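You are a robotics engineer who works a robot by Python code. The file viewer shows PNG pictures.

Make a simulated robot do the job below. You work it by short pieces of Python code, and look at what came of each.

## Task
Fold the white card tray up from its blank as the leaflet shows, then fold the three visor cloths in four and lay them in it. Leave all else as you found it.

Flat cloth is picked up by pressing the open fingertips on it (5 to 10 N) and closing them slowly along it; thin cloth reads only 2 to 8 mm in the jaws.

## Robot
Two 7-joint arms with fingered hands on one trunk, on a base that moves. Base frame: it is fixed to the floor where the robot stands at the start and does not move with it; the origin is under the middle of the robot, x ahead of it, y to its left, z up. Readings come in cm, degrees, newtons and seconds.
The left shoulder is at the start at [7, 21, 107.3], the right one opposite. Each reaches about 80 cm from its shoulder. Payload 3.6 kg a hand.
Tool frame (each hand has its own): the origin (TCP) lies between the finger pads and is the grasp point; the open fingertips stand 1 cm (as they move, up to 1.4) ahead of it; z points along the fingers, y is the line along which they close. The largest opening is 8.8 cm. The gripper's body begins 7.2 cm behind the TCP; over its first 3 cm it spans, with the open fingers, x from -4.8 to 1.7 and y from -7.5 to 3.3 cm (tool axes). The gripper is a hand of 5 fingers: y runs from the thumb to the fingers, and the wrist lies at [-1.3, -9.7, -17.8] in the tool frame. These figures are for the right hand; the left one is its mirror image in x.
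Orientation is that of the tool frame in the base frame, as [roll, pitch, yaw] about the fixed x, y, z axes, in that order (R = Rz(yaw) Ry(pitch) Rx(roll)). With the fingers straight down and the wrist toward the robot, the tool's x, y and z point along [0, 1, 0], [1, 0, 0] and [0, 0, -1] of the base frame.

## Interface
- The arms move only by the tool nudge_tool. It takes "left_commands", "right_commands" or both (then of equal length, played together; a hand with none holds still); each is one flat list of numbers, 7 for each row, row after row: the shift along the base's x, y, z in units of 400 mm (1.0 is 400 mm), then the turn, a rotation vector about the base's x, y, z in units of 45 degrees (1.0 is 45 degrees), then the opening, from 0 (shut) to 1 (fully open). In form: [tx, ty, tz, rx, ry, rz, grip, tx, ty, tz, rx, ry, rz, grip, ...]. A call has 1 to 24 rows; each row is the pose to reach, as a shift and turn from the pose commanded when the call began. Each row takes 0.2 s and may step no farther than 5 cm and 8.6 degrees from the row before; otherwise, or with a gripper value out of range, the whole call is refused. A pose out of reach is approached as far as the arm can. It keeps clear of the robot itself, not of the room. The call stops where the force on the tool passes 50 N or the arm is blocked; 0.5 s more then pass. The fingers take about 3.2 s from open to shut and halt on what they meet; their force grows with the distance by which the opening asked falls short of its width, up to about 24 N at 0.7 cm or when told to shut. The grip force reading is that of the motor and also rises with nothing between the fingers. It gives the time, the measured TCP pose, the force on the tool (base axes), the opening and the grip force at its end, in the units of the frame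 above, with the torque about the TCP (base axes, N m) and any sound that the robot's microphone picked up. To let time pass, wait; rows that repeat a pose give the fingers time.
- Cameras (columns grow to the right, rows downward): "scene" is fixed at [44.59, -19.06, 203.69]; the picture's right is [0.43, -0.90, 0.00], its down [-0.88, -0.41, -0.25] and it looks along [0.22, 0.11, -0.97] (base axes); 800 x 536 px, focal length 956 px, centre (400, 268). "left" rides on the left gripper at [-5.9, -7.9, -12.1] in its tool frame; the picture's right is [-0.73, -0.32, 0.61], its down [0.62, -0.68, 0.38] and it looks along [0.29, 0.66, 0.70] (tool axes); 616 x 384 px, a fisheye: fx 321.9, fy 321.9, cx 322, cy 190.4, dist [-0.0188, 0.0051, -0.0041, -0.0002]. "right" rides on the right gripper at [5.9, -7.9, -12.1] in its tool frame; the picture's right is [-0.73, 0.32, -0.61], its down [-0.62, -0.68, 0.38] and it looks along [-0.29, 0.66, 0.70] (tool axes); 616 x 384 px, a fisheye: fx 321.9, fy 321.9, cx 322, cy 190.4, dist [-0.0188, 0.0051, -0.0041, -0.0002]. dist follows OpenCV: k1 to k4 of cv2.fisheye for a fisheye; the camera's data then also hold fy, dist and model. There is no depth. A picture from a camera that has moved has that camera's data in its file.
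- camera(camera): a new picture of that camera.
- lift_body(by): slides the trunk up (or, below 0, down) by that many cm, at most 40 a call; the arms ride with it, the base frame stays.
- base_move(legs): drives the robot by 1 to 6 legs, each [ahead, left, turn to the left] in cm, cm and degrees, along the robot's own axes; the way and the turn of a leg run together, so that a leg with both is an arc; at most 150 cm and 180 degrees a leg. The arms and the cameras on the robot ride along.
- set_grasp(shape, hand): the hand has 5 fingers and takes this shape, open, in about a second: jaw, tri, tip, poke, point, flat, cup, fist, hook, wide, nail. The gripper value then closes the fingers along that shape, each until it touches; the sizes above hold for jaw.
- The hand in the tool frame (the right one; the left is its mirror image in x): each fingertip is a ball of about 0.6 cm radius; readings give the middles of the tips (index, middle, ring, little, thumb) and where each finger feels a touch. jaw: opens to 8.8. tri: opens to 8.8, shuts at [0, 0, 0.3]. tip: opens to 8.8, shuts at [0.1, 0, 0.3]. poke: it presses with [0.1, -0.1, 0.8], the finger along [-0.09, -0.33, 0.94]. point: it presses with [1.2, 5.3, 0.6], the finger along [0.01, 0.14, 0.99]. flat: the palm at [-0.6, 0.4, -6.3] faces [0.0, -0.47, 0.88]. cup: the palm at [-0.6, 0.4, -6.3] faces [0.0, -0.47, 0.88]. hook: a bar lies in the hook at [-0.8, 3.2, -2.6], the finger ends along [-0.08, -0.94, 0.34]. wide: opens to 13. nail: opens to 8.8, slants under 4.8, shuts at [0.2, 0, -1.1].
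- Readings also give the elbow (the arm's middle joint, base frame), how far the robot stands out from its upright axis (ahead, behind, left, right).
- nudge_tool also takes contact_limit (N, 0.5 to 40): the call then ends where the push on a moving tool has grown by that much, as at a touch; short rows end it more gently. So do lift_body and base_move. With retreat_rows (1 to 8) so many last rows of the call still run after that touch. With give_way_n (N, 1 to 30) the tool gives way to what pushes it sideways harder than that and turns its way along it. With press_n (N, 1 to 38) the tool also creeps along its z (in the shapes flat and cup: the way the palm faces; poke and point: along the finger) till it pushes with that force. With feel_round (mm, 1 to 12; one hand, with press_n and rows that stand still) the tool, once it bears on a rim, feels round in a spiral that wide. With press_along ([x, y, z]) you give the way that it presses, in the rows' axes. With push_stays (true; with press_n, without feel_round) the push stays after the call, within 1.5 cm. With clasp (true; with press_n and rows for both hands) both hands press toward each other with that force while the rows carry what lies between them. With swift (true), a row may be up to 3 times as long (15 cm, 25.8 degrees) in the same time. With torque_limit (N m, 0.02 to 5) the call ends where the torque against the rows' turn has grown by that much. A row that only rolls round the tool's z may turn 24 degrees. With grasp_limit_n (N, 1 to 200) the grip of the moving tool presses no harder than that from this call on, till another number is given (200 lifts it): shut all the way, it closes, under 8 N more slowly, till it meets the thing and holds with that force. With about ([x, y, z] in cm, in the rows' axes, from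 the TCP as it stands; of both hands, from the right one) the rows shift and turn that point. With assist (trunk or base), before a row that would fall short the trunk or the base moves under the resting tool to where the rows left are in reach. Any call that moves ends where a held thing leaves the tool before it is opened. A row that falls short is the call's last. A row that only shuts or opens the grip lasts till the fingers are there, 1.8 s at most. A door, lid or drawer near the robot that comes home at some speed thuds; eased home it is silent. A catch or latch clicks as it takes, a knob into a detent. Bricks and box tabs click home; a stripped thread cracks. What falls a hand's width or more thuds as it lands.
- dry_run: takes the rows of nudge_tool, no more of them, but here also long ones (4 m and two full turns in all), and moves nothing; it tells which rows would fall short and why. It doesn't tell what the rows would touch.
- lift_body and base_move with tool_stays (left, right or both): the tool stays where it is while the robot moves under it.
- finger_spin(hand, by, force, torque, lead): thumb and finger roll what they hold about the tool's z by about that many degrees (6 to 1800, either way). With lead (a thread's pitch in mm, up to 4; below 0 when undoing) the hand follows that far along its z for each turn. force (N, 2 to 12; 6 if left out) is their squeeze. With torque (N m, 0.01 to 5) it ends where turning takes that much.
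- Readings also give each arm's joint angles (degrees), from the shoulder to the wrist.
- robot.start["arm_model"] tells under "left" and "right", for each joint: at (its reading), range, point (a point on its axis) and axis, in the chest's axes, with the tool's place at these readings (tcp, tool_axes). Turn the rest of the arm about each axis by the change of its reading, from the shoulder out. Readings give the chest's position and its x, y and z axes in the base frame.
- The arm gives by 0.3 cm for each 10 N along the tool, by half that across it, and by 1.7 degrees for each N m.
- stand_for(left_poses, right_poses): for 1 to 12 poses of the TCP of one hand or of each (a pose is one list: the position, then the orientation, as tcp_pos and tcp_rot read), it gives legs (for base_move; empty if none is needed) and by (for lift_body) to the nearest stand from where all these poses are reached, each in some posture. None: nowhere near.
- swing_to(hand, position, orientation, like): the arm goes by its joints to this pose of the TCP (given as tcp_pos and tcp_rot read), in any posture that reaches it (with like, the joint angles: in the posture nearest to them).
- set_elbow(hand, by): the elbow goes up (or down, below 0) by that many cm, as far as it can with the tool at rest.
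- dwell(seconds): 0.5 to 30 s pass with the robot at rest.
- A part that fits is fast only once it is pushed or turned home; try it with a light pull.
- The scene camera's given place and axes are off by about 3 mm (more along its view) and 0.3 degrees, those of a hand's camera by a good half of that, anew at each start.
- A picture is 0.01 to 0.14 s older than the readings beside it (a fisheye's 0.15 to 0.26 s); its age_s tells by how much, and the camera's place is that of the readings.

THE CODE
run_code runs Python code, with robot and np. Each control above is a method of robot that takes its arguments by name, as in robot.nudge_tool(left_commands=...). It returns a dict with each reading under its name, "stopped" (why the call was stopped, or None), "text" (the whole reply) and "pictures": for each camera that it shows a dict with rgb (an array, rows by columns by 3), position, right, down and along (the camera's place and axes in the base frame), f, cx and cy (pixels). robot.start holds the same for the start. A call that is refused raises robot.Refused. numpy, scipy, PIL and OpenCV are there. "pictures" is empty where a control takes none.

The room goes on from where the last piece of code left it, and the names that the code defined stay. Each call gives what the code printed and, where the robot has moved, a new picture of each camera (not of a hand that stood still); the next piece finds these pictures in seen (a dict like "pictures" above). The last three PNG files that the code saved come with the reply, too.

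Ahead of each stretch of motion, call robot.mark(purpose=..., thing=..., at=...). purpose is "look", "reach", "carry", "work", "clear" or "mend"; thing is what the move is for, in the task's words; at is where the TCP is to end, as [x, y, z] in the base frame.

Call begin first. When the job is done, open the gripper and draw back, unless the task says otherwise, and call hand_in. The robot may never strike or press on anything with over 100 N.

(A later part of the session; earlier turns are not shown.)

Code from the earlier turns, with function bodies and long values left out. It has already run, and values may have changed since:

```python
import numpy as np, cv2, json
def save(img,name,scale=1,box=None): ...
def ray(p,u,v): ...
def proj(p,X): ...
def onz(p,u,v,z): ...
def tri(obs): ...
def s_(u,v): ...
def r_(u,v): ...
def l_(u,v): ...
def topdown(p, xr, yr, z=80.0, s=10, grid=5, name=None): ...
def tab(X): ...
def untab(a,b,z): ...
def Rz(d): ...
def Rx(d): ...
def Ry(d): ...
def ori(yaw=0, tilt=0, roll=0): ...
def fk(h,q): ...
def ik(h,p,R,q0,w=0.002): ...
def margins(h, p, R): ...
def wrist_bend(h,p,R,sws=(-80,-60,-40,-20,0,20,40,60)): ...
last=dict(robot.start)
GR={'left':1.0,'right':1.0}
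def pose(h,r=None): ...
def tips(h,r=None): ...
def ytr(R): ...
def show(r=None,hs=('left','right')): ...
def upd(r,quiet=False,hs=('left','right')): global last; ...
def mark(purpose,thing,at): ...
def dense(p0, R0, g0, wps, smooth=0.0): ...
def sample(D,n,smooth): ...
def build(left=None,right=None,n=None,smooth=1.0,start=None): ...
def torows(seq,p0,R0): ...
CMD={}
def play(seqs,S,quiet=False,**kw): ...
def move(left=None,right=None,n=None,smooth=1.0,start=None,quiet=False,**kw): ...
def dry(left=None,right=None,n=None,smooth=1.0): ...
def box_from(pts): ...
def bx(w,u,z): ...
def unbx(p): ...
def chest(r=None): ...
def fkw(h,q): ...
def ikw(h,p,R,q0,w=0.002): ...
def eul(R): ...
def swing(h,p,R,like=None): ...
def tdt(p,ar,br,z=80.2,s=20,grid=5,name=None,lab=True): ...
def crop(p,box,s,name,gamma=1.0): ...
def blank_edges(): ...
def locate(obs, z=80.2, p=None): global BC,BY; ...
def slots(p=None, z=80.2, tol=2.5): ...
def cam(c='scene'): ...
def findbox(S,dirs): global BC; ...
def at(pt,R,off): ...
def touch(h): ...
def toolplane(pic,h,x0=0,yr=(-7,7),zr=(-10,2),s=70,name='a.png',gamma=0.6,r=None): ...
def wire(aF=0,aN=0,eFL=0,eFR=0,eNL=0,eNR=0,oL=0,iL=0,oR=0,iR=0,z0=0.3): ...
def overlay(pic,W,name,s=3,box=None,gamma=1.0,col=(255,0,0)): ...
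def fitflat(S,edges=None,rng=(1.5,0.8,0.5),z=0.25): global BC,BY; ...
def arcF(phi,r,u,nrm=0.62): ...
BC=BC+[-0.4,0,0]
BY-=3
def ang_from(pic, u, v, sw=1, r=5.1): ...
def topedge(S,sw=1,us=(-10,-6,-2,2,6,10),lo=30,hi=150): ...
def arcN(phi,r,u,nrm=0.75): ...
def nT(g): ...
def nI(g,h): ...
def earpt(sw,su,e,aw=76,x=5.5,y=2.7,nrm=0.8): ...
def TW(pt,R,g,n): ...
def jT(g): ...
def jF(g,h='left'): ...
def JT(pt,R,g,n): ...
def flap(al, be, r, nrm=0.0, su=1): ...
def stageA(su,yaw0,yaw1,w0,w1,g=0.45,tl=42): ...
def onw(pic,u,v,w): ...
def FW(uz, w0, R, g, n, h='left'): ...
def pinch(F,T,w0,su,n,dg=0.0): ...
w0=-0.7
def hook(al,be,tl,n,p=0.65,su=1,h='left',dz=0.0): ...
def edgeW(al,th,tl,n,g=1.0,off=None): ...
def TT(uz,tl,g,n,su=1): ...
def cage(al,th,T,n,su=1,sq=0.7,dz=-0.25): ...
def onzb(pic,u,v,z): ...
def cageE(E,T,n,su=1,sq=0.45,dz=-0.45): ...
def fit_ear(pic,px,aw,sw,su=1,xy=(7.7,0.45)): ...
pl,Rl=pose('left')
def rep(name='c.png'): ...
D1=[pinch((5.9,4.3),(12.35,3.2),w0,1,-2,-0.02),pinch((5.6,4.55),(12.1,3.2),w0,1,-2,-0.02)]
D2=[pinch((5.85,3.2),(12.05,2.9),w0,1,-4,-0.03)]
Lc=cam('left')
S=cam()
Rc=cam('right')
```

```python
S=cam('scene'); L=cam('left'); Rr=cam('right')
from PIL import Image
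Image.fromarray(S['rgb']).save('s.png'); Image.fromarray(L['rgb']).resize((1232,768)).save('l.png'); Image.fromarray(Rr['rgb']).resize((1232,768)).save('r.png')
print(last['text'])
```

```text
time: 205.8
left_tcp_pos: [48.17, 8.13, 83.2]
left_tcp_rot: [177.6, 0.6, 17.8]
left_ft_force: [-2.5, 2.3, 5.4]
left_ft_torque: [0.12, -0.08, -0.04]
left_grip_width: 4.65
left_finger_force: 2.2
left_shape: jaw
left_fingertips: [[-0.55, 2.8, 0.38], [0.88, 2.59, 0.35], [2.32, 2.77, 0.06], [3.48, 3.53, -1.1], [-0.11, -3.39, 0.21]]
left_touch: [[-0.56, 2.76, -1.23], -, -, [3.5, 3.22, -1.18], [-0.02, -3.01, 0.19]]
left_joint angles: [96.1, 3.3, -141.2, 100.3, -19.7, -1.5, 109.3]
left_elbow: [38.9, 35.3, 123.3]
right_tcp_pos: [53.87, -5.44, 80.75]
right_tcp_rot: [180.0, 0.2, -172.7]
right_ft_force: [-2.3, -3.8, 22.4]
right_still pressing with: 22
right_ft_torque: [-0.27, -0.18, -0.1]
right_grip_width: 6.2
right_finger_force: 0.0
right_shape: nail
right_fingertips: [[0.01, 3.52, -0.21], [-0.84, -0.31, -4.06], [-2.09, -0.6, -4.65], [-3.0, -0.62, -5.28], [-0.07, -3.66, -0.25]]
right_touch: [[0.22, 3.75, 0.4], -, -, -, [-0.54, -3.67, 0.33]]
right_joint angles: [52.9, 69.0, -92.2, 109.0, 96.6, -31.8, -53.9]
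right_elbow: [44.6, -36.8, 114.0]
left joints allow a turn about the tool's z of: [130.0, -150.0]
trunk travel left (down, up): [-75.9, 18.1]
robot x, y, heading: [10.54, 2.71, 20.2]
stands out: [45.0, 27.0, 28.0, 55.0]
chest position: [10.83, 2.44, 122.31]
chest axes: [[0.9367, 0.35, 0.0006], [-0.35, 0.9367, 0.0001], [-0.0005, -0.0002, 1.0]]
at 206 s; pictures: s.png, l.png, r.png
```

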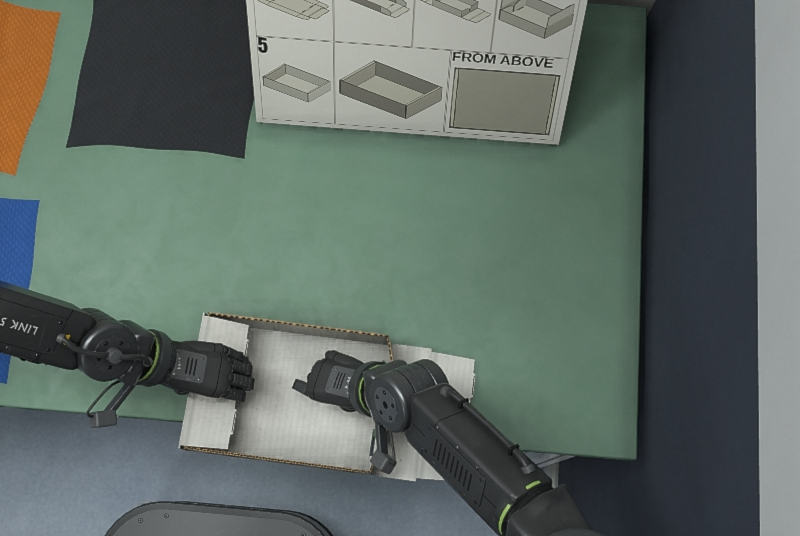

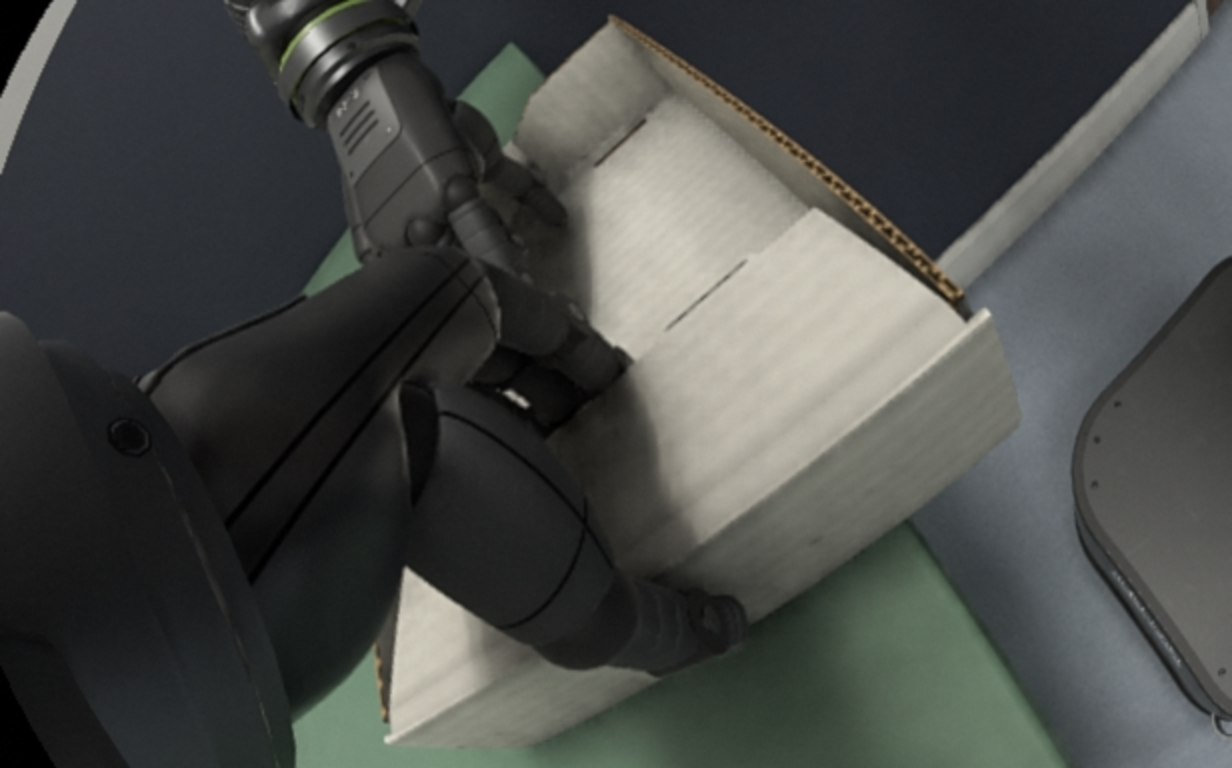

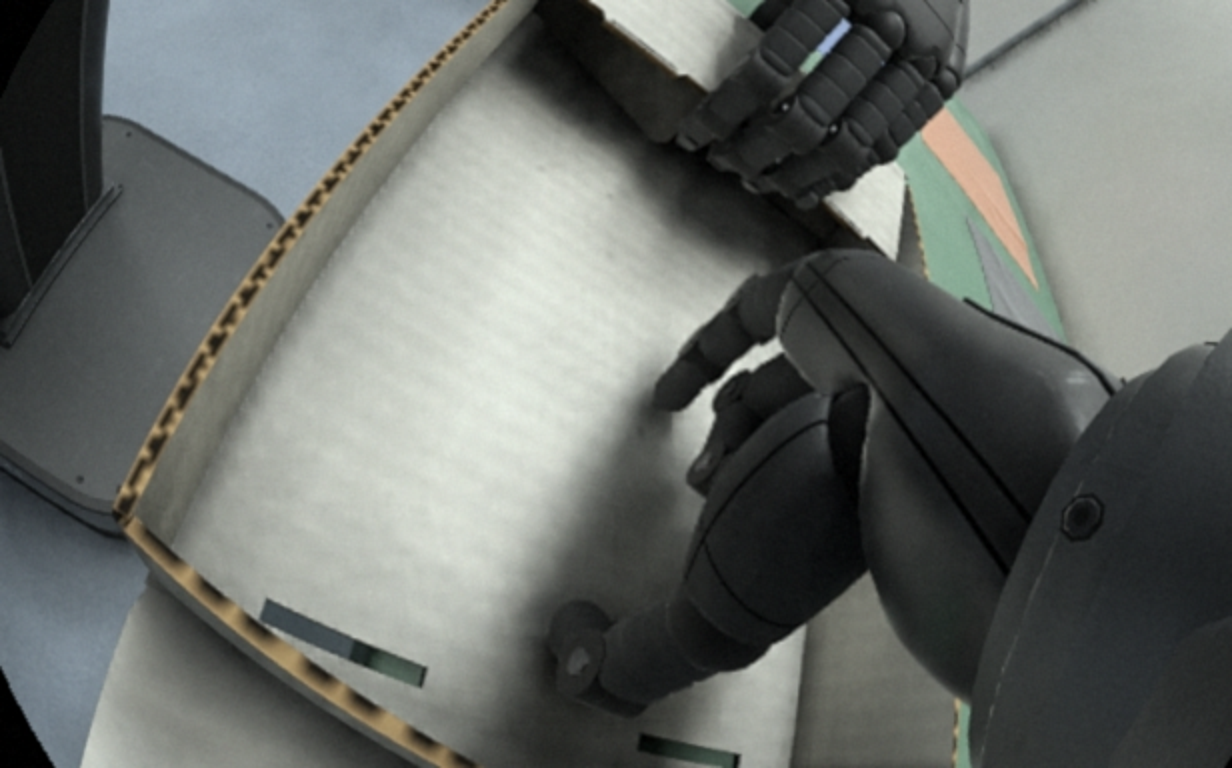

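```python
print(np.round([unbx(t) for t in tips('left')],2)); print(GR,CMD)
T=(12.3,2.85)
Wp=[pinch((5.2,3.4),T,w0,1,-3),pinch((4.7,5.8),T,w0,1,-3),pinch((5.0,8.2),T,w0,1,-3)]
print([ (np.round(unbx(w[0]),2),round(w[2],2)) for w in Wp])
print(dry(left=Wp))
```

```text
[[-1.34  6.21  2.94]
 [ 0.09  6.42  2.95]
 [ 1.54  6.25  3.23]
 [ 2.71  5.54  4.41]
 [-0.88 12.41  2.85]]
{'left': 0.53082900812976, 'right': 0.7} {'left': (array([48.02549004, -9.4048973 , 83.32967279]), array([[ 9.98904631e-01, -4.67378116e-02, -2.26150701e-03],
       [-4.67924935e-02, -9.97737307e-01, -4.82776117e-02],
       [-4.33680869e-19,  4.83305514e-02, -9.98831396e-01]])), 'right': (array([ 48.53726665, -24.03418912,  81.29      ]), array([[-9.73974484e-01,  2.26657512e-01,  2.78037524e-04],
       [ 2.26650962e-01,  9.73935429e-01,  8.89500175e-03],
       [ 1.74532837e-03,  8.72652221e-03, -9.99960400e-01]]))}
[(array([-0.7 ,  8.77,  3.4 ]), np.float64(0.67)), (array([-0.7 ,  8.6 ,  4.59]), np.float64(0.78)), (array([-0.7 ,  8.82,  5.75]), np.float64(0.89))]
9 rows: every row is in reach
left fingertips at the last pose, as now bent (base frame): [[48.7, 5.4, 87.0], [49.9, 6.1, 86.9], [51.2, 6.6, 87.2], [52.3, 7.0, 88.6], [47.5, 10.4, 83.4]]
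{'stopped': None, 'text': 'every row is in reach\nleft fingertips at the last pose, as now bent (base frame): [[48.7, 5.4, 87.0], [49.9, 6.1, 86.9], [51.2, 6.6, 87.2], [52.3, 7.0, 88.6], [47.5, 10.4, 83.4]]', 'every row is in reach': '', 'left fingertips at the last pose, as now bent (base frame)': [[48.7, 5.4, 87.0], [49.9, 6.1, 86.9], [51.2, 6.6, 87.2], [52.3, 7.0, 88.6], [47.5, 10.4, 83.4]], 'pictures': {}}
at 206 s; pictures: scene
```

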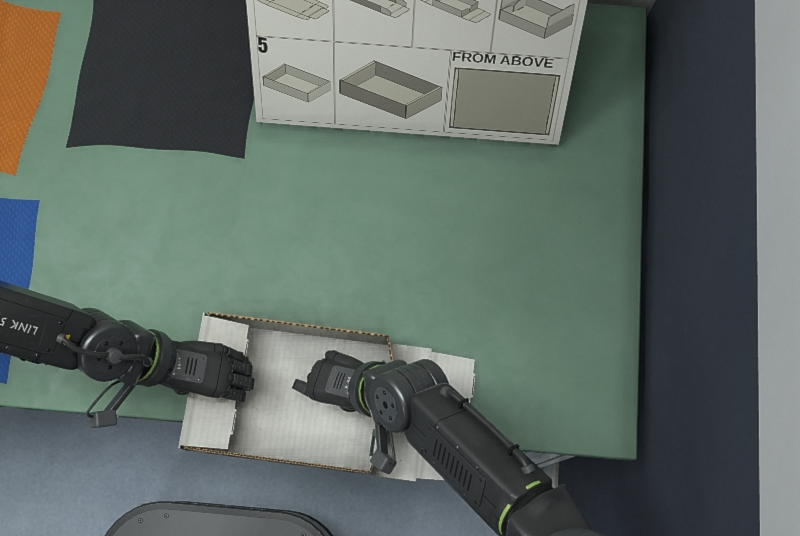

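```python
mark('work','white card tray: left inner wall',bx(-0.7,8.6,4.6))
r=move(left=Wp[:2]); S,Rc=rep()
print(np.round([unbx(t) for t in tips('left')],2))
```

```text
t 207.7 stopped None | robot [10.54, 2.71, 20.2] chest z 122.31
  * left_touch [None, None, None, [3.93, 2.21, -4.75], [-0.13, -3.56, -2.1]]
  * right_still pressing with 22
  * right_touch [[0.36, 3.81, 0.41], None, None, None, [-0.48, -3.65, 0.44]]
  * left joints allow a turn about the tool's z of [270.0, -140.0]
  left [48.06 -9.76 84.48] [-92.4  21.3  -0.2] F [-0.2  1.5  1.5] w 7.19 gf 11.0 elb [ 46.  30. 114.] q [75, 24, -120, 100, -31, 5, 96]
  touch lit off [ 0.35 -2.18 -3.34] box [3.3  8.29 9.69] centre [2.95 5.04 7.38]
  touch thb off [-0.13  1.04 -2.31] box [-0.79 12.69  5.14] centre [-0.67 12.82  2.61]
far [(-6, 75.5), (0, 75.5), (6, 75.5)] near [(-6, 73.0), (0, 73.5), (6, 73.5)]
[[-1.2   4.71  5.66]
 [ 0.24  4.76  5.7 ]
 [ 1.71  4.85  5.86]
 [ 2.95  5.04  7.38]
 [-0.67 12.82  2.61]]
at 208 s; pictures: scene, left, c.png
```

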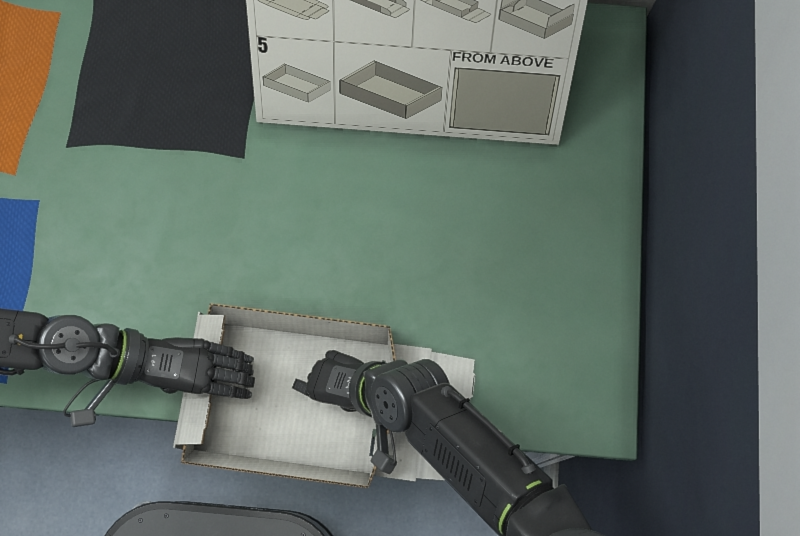

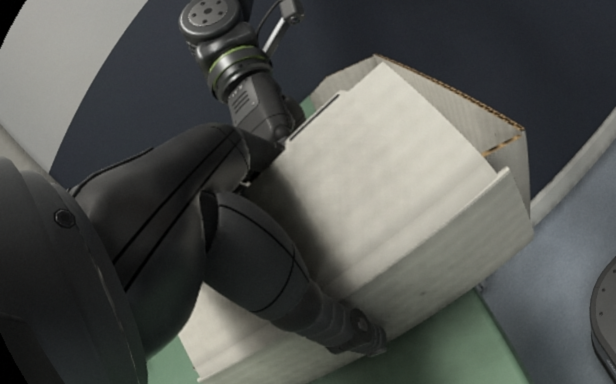

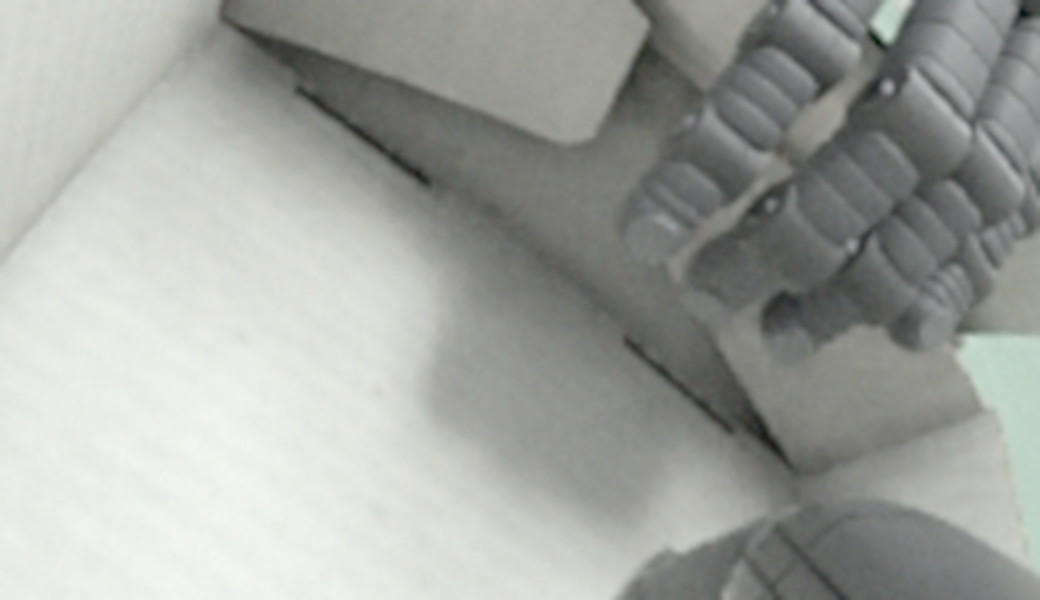

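```python
L=cam('left'); Rc=cam('right'); S=cam()
for e in (95,):
    W=wire(75.5,73.5,e,75,e,75,79,52,0,0)
    overlay(Rc,W,'o1.png',4,(210,0,470,150),0.5)
    overlay(L,W,'o2.png',3,(200,20,560,384),0.8)
    overlay(S,W,'o3.png',5,(150,280,330,480),1.0)
print(fit_ear(Rc,np.array([210+585/4,143/4]),73.5,-1), fit_ear(Rc,np.array([210+703/4,312/4]),75.5,1))
```

```text
[ 1.6 89.5] [  9.1 111.5]
at 208 s; pictures: o1.png, o2.png, o3.png
```

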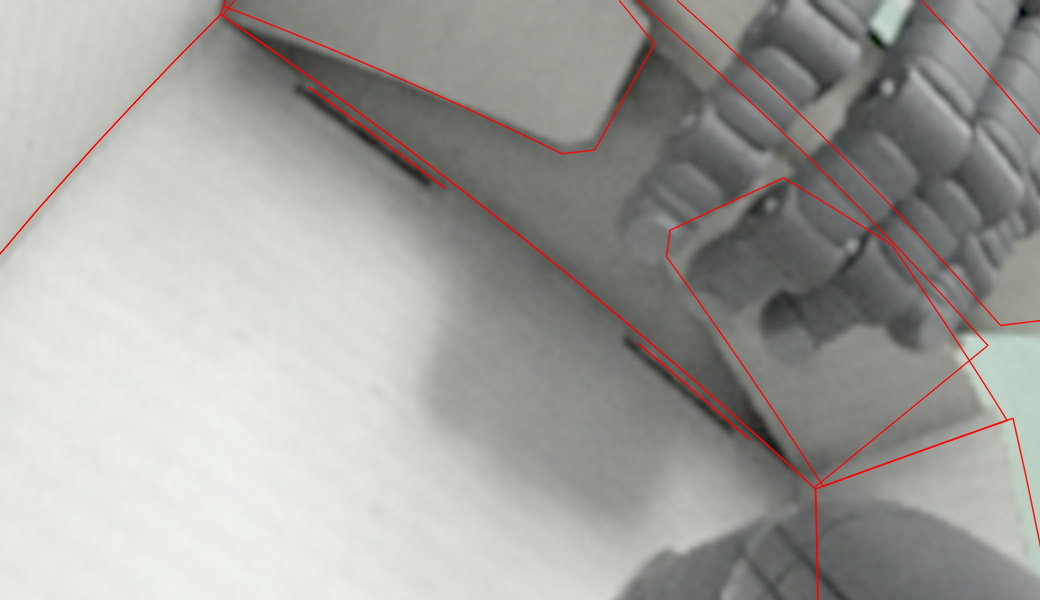

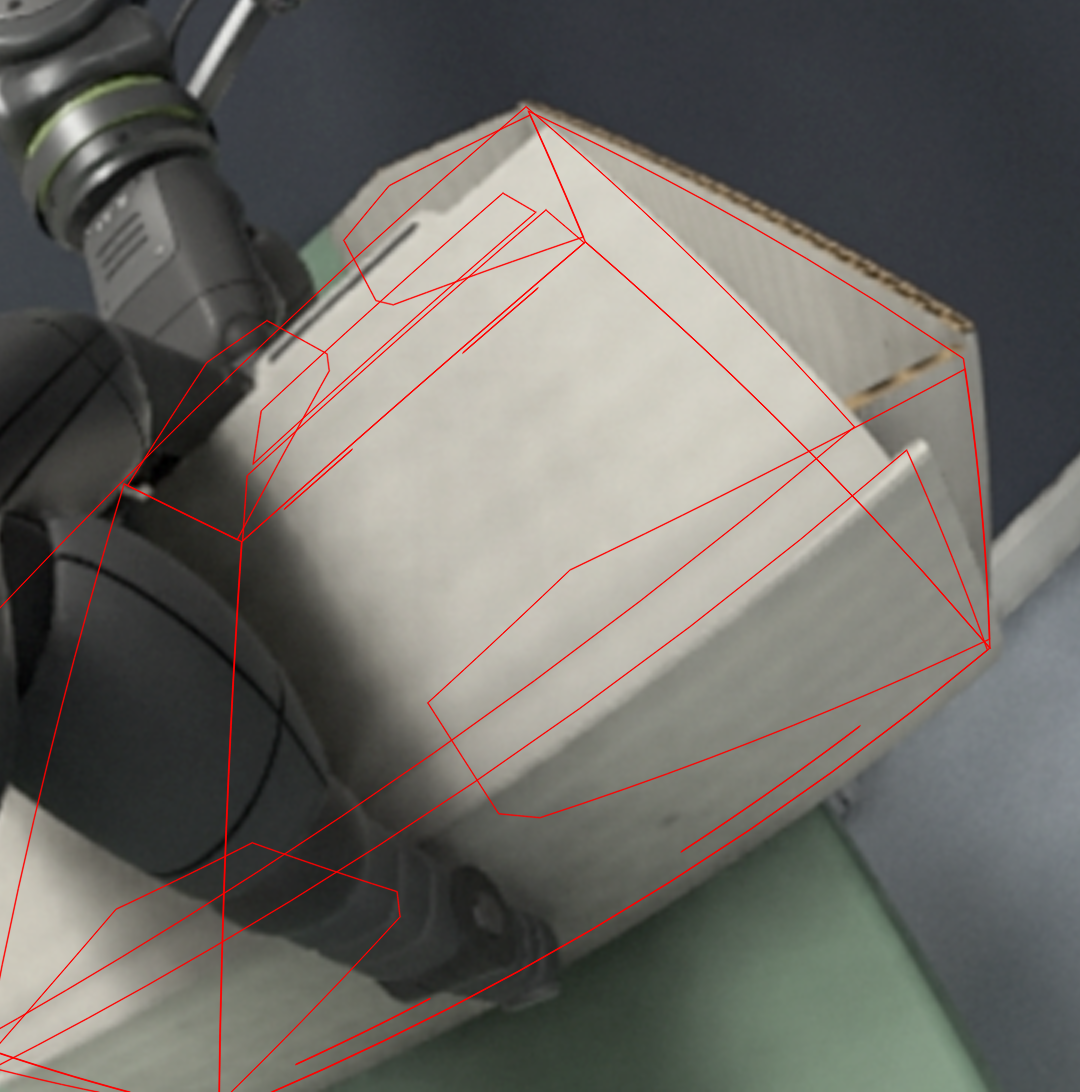

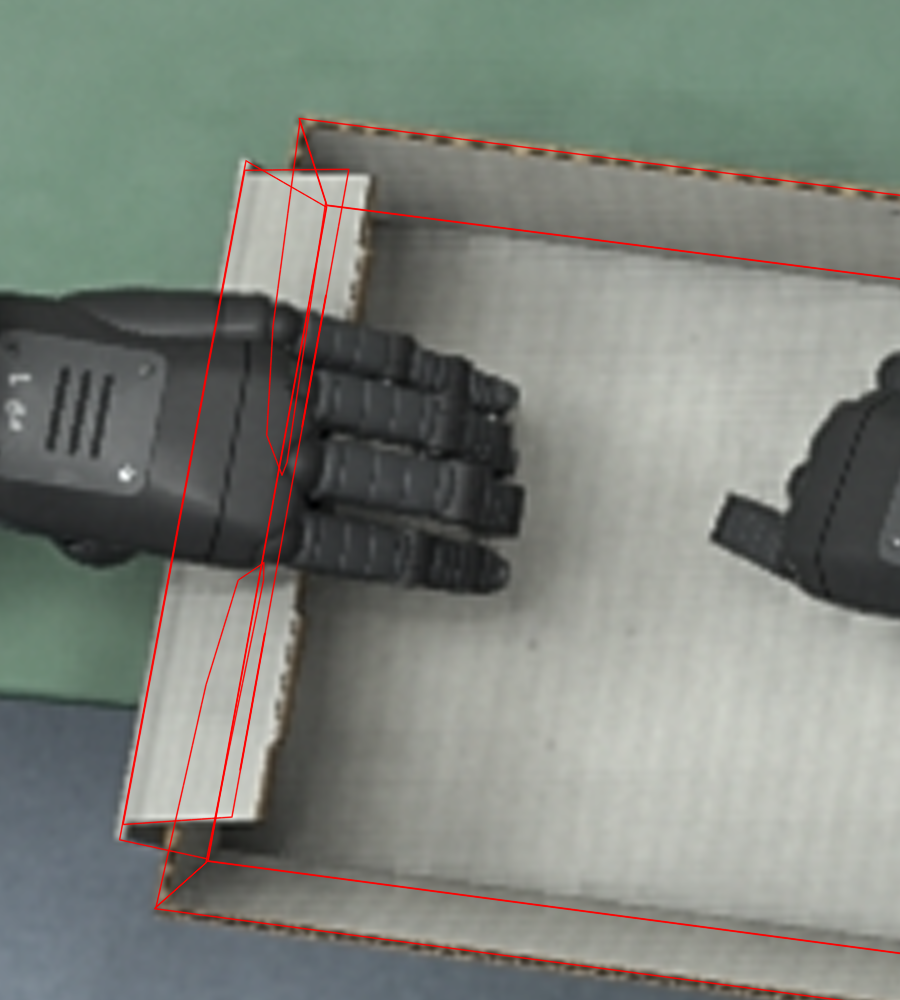

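```python
T=np.array((12.85,2.5))
def Fp(T,L,tl,su=1): return (T[0]-su*L*np.cos(np.radians(tl)),T[1]+L*np.sin(np.radians(tl)))
Wp=[pinch(Fp(T,9.4,32),T,w0,1,-3),pinch(Fp(T,9.6,48),T,w0,1,-4)]
d=dry(left=Wp)
if d['text'].startswith('every'):
    mark('mend','white card tray: left inner wall',Wp[-1][0])
    r=move(left=Wp); S,Rc=rep()
    print(np.round([unbx(t) for t in tips('left')],2))
```

```text
7 rows: every row is in reach
left fingertips at the last pose, as now bent (base frame): [[48.4, 6.0, 88.9], [49.7, 6.5, 88.9], [51.0, 7.2, 89.0], [52.0, 8.2, 90.5], [47.1, 11.6, 82.7]]
t 209.8 stopped None | robot [10.53, 2.71, 20.2] chest z 122.37
  * left_touch [None, None, None, [3.86, 2.56, -3.86], [-0.07, -4.5, 0.33]]
  * right_still pressing with 22
  * right_touch [[0.29, 3.79, 0.37], None, None, None, [-0.55, -3.67, 0.4]]
  * left joints allow a turn about the tool's z of [230.0, -130.0]
  left [48.14 -8.35 86.13] [-92.8  47.9   0.3] F [ 1.2  2.4 -1.8] w 7.81 gf 0.2 elb [ 35.  34. 101.] q [38, 34, -79, 92, -28, 33, 67]
  touch lit off [ 0.26 -2.05 -2.35] box [ 3.21 11.17 10.63] centre [ 2.95  8.06 10.58]
  touch thb off [-0.01  0.35  0.18] box [-0.7  12.79  2.57] centre [-0.69 13.16  2.43]
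far [(-6, 74.5), (0, 74.5), (6, 74.5)] near [(-6, 71.5), (0, 71.5), (6, 71.5)]
[[-1.12  6.6   9.33]
 [ 0.26  6.64  9.45]
 [ 1.7   6.76  9.72]
 [ 2.95  8.06 10.58]
 [-0.69 13.16  2.43]]
at 210 s; pictures: scene, left, c.png
```

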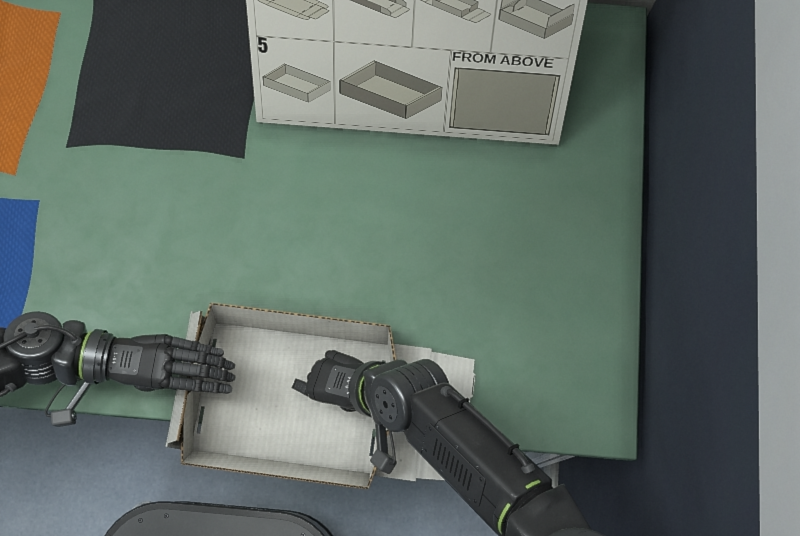

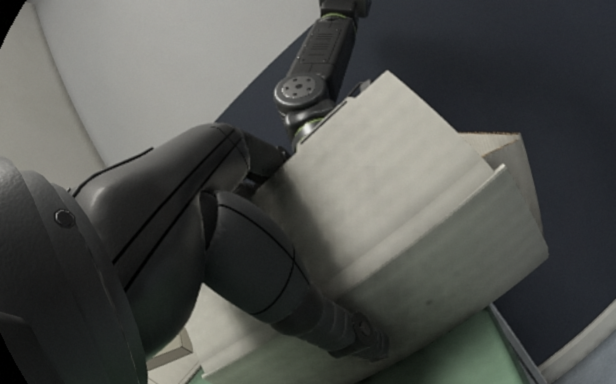

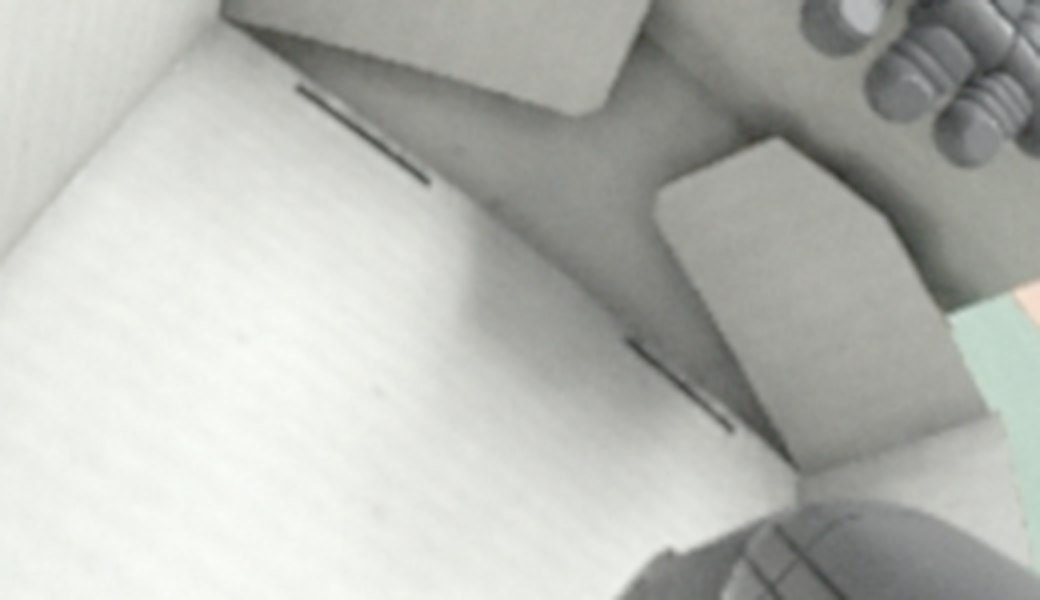

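```python
def dv(g): return np.array([np.cos(np.radians(g)),np.sin(np.radians(g))])
def apex(al): return np.array([11.54,0.2])+5.45*dv(al)
def wallT(al,zT,off=0.62):
    s=(zT-0.2+off*np.cos(np.radians(al)))/np.sin(np.radians(al)); return np.array([11.54,0.2])+s*dv(al)+off*dv(al-90)
def hook2(al,th,zT,n,p=1.0,sq=0.3,sqT=0.3,su=1,dz=0.0,verbose=False):
    E=apex(al)+5.87*dv(th)+[0,dz]; T=wallT(al,zT); D=np.linalg.norm(E-T); L=D
    for _ in range(8):
        sg=np.radians(9+23*(1-(L-1.3)/8.75)); v=np.array([p*np.sin(sg)-0.55*np.cos(sg),0.1-p*np.cos(sg)-0.55*np.sin(sg)]); L=np.sqrt(D*D-v[1]**2)-v[0]
    tl=np.degrees(np.arctan2((E-T)[1],-(E-T)[0])-np.arctan2(-v[1],L+v[0])); d=dv(180-tl)
    F=T+d*(L-sq); T2=T+d*sqT
    if verbose: print((al,th),'E',E.round(2),'F',F.round(2),'T',T2.round(2),'tilt',round(tl,1),'g',round((L-sq-sqT-1.3)/8.75,2))
    return pinch(F*[su,1],T2*[su,1],w0,su,n)
print('ears',fit_ear(Rc,np.array([210+590/4,114/4]),71.5,-1), fit_ear(Rc,np.array([210+658/4,205/4]),74.5,1))
Wa=[hook2(82,132,3.9,-4,sq=-1.3,verbose=True),hook2(82,134,3.9,-4,sq=0.2,verbose=True)]
for a in [(79,148,3.5),(75,165,3.0),(72,180,2.6),(72,188,2.3)]: hook2(*a,-2,verbose=True)
d=dry(left=Wa)
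if d['text'].startswith('every'):
    mark('work','white card tray: left inner wall',Wa[-1][0])
    r=move(left=Wa); S,Rc=rep()
    print(np.round([unbx(t) for t in tips('left')],2))
```

```text
ears [ 1.4 82.5] [ 3.1 82.5]
(82, 132) E [8.37 9.96] F [ 6.56 10.41] T [12.48  4.12] tilt 46.7 g 0.84
(82, 134) E [8.22 9.82] F [7.46 9.15] T [12.47  4.11] tilt 45.1 g 0.66
(79, 148) E [7.6  8.66] F [7.03 7.83] T [12.57  3.68] tilt 36.8 g 0.64
(75, 165) E [7.28 6.98] F [6.88 6.05] T [12.66  3.13] tilt 26.7 g 0.59
(72, 180) E [7.35 5.38] F [7.15 4.38] T [12.68  2.69] tilt 17.0 g 0.51
(72, 188) E [7.41 4.57] F [7.3  3.54] T [12.58  2.37] tilt 12.5 g 0.47
8 rows: every row is in reach
left fingertips at the last pose, as now bent (base frame): [[48.5, 5.6, 90.1], [49.8, 6.0, 90.1], [51.1, 6.6, 90.3], [52.0, 8.1, 91.2], [46.7, 12.2, 83.4]]
t 212.1 stopped None | robot [10.54, 2.71, 20.2] chest z 122.37
  * left_touch [[-0.46, 3.45, -0.28], None, [2.26, 3.46, -0.27], [3.59, 3.63, -0.62], [0.07, -3.37, 0.71]]
  * right_still pressing with 22
  * right_touch [[0.32, 3.83, 0.43], None, None, None, [-0.53, -3.54, 0.33]]
  * left joints allow a turn about the tool's z of [240.0, -170.0]
  left [48.04 -8.34 86.95] [-92.5  45.3  -0.3] F [1.  0.9 1.3] w 6.23 gf 6.9 elb [ 36.  35. 102.] q [41, 35, -82, 95, -29, 30, 71]
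  touch idx off [ 0.01 -0.25 -0.67] box [-1.19  7.8   9.6 ] centre [-1.2   7.14  9.31]
  touch ring off [-0.04 -0.19 -0.25] box [1.53 7.78 9.59] centre [1.57 7.47 9.55]
  touch lit off [0.02 0.1  0.52] box [2.86 7.91 9.95] centre [ 2.84  8.35 10.25]
  touch thb off [0.03 0.4  0.45] box [-0.68 11.89  4.05] centre [-0.71 12.49  4.09]
far [(-6, 74.0), (0, 74.0), (6, 74.0)] near [(-6, 71.5), (0, 71.5), (6, 71.5)]
[[-1.2   7.14  9.31]
 [ 0.15  7.13  9.47]
 [ 1.57  7.47  9.55]
 [ 2.84  8.35 10.25]
 [-0.71 12.49  4.09]]
at 212 s; pictures: scene, left, c.png
```

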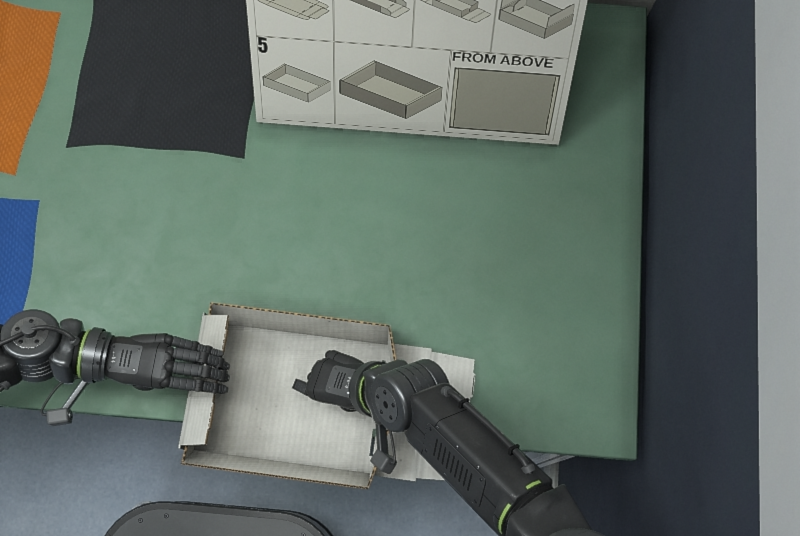

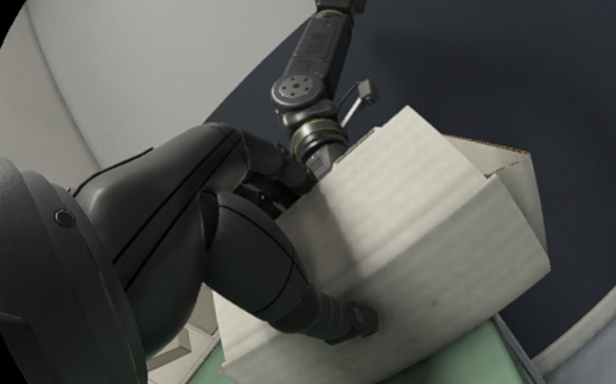

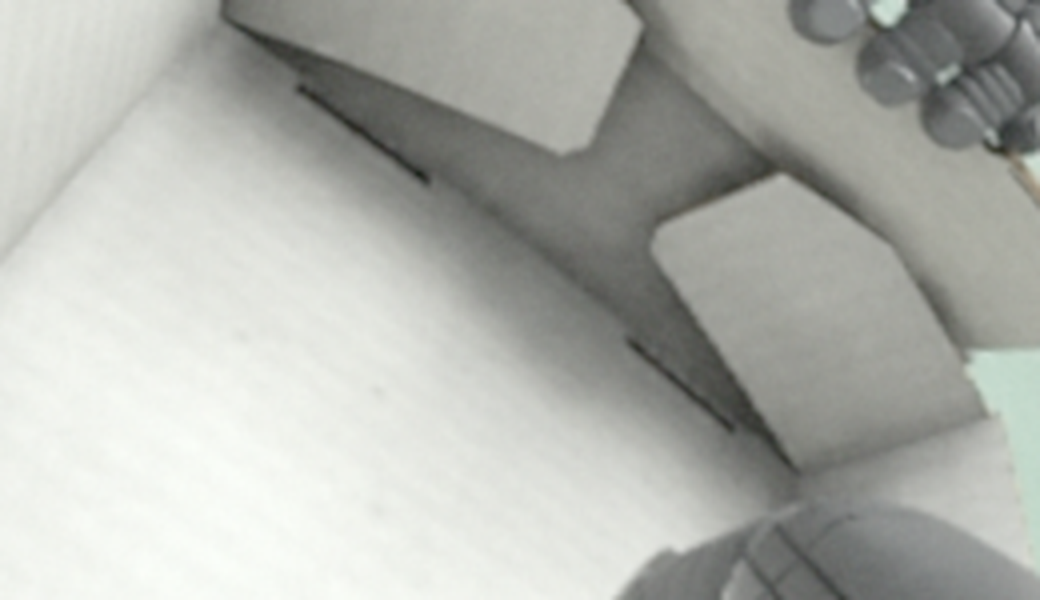

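```python
def hook2(al,th,zT,n,p=0.7,sq=0.4,sqT=0.05,su=1,dz=0.0,verbose=False,Lp=5.7):
    E=apex(al)+Lp*dv(th)+[0,dz]; T=wallT(al,zT); D=np.linalg.norm(E-T); L=D
    for _ in range(8):
        sg=np.radians(9+23*(1-(L-1.3)/8.75)); v=np.array([p*np.sin(sg)-0.5*np.cos(sg),0.1-p*np.cos(sg)-0.5*np.sin(sg)]); L=np.sqrt(D*D-v[1]**2)-v[0]
    tl=np.degrees(np.arctan2((E-T)[1],-(E-T)[0])-np.arctan2(-v[1],L+v[0])); d=dv(180-tl)
    F=T+d*(L-sq); T2=T+d*sqT
    if verbose: print((al,th),'E',E.round(2),'F',F.round(2),'T',T2.round(2),'tilt',round(tl,1),'g',round((L-sq-sqT-1.3)/8.75,2))
    return pinch(F*[su,1],T2*[su,1],w0,su,n)
Wa=[hook2(81,148,3.8,-3,verbose=True),hook2(76,162,3.3,-3,verbose=True,sq=0.5),hook2(72,177,2.8,-3,verbose=True,sq=0.6,p=0.8)]
d=dry(left=Wa)
if d['text'].startswith('every'):
    mark('work','white card tray: left inner wall',Wa[-1][0])
    r=move(left=Wa); S,Rc=rep()
    print(np.round([unbx(t) for t in tips('left')],2))
```

```text
(81, 148) E [7.56 8.6 ] F [7.22 7.97] T [12.7   3.83] tilt 37.1 g 0.64
(76, 162) E [7.44 7.25] F [7.28 6.52] T [12.91  3.32] tilt 29.6 g 0.59
(72, 177) E [7.53 5.68] F [7.61 4.78] T [12.99  2.82] tilt 20.1 g 0.51
9 rows: every row is in reach
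left fingertips at the last pose, as now bent (base frame): [[48.4, 5.9, 85.0], [49.8, 6.3, 85.0], [51.1, 6.8, 85.3], [52.1, 7.6, 86.3], [46.7, 12.7, 82.5]]
t 214.6 stopped None | robot [10.53, 2.71, 20.2] chest z 122.36
  * left_touch [[-0.53, 3.08, -0.52], [0.86, 3.11, -0.54], [2.34, 3.06, -0.52], [3.54, 3.28, -0.7], [0.02, -2.69, 0.3]]
  * right_still pressing with 22
  * right_touch [[0.27, 3.83, 0.43], None, None, None, [-0.56, -3.57, 0.42]]
  * left joints allow a turn about the tool's z of [270.0, -140.0]
  left [48.12 -7.86 84.36] [-92.7  19.8   0.3] F [-1.6  4.1  8.8] w 4.9 gf 13.3 elb [ 46.  31. 114.] q [76, 27, -121, 102, -37, 6, 100]
  touch idx off [-0.04 -0.08 -0.91] box [-1.21  7.79  5.89] centre [-1.17  7.4   5.06]
  touch mid off [-0.04 -0.01 -0.85] box [0.18 7.77 5.93] centre [0.22 7.47 5.13]
  touch ring off [ 0.08 -0.27 -0.42] box [1.66 7.81 5.9 ] centre [1.58 7.41 5.59]
  touch lit off [0.02 0.05 0.38] box [2.86 7.66 6.15] centre [2.84 7.84 6.49]
  touch thb off [-0.02  0.4   0.12] box [-0.65 12.94  3.17] centre [-0.64 13.35  3.14]
far [(-6, 84.5), (0, 84.5), (6, 84.5)] near [(-6, 85.0), (0, 85.0), (6, 85.0)]
[[-1.17  7.4   5.06]
 [ 0.22  7.47  5.13]
 [ 1.58  7.41  5.59]
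 [ 2.84  7.84  6.49]
 [-0.64 13.35  3.14]]
at 215 s; pictures: scene, left, c.png
```

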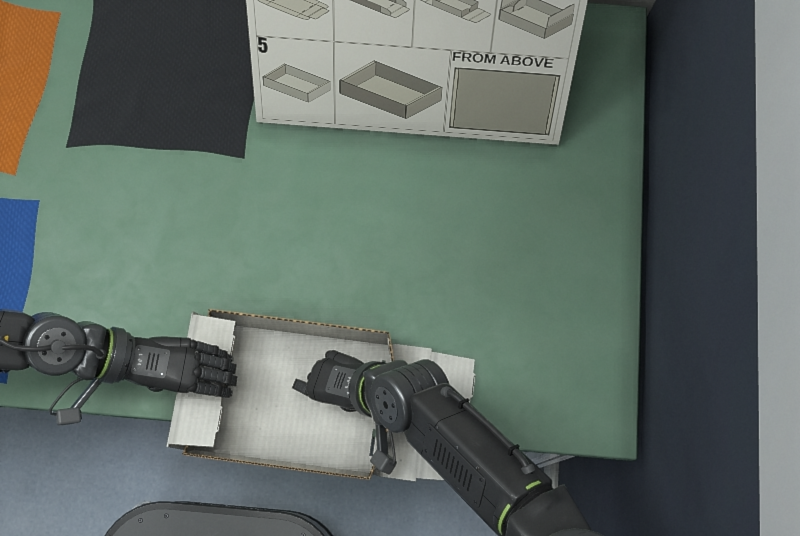

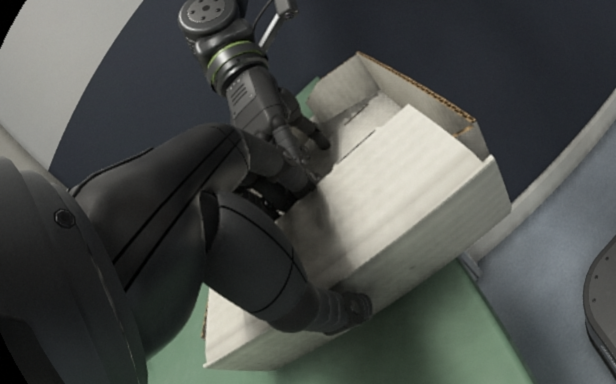

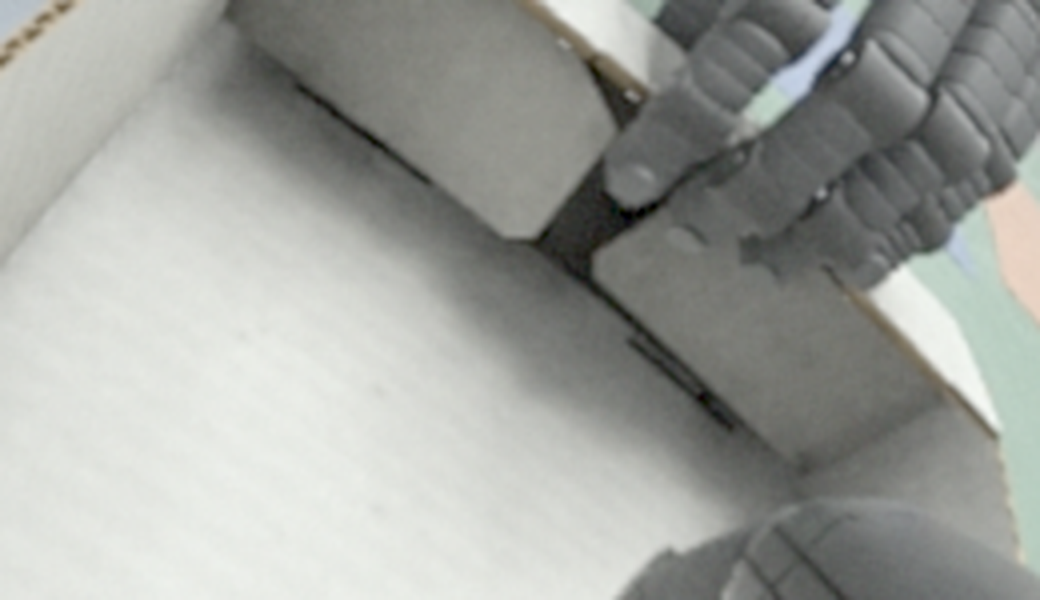

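```python
print('ears',fit_ear(Rc,np.array([210+520/4,239/4]),85,-1), fit_ear(Rc,np.array([210+595/4,272/4]),84.5,1))
BC0=BC.copy(); BC=bx(0.0,0,0)
W=wire(84.5,85,94,75,94,75,66,106,0,0)
overlay(Rc,W,'o1.png',4,(210,0,470,150),0.5)
L=cam('left'); overlay(L,W,'o2.png',3,(200,20,560,384),0.8)
overlay(S,W,'o3.png',5,(150,280,330,480),1.0)
```

```text
ears [  0.5 105. ] [ 3.4 96. ]
at 215 s; pictures: o1.png, o2.png, o3.png
```

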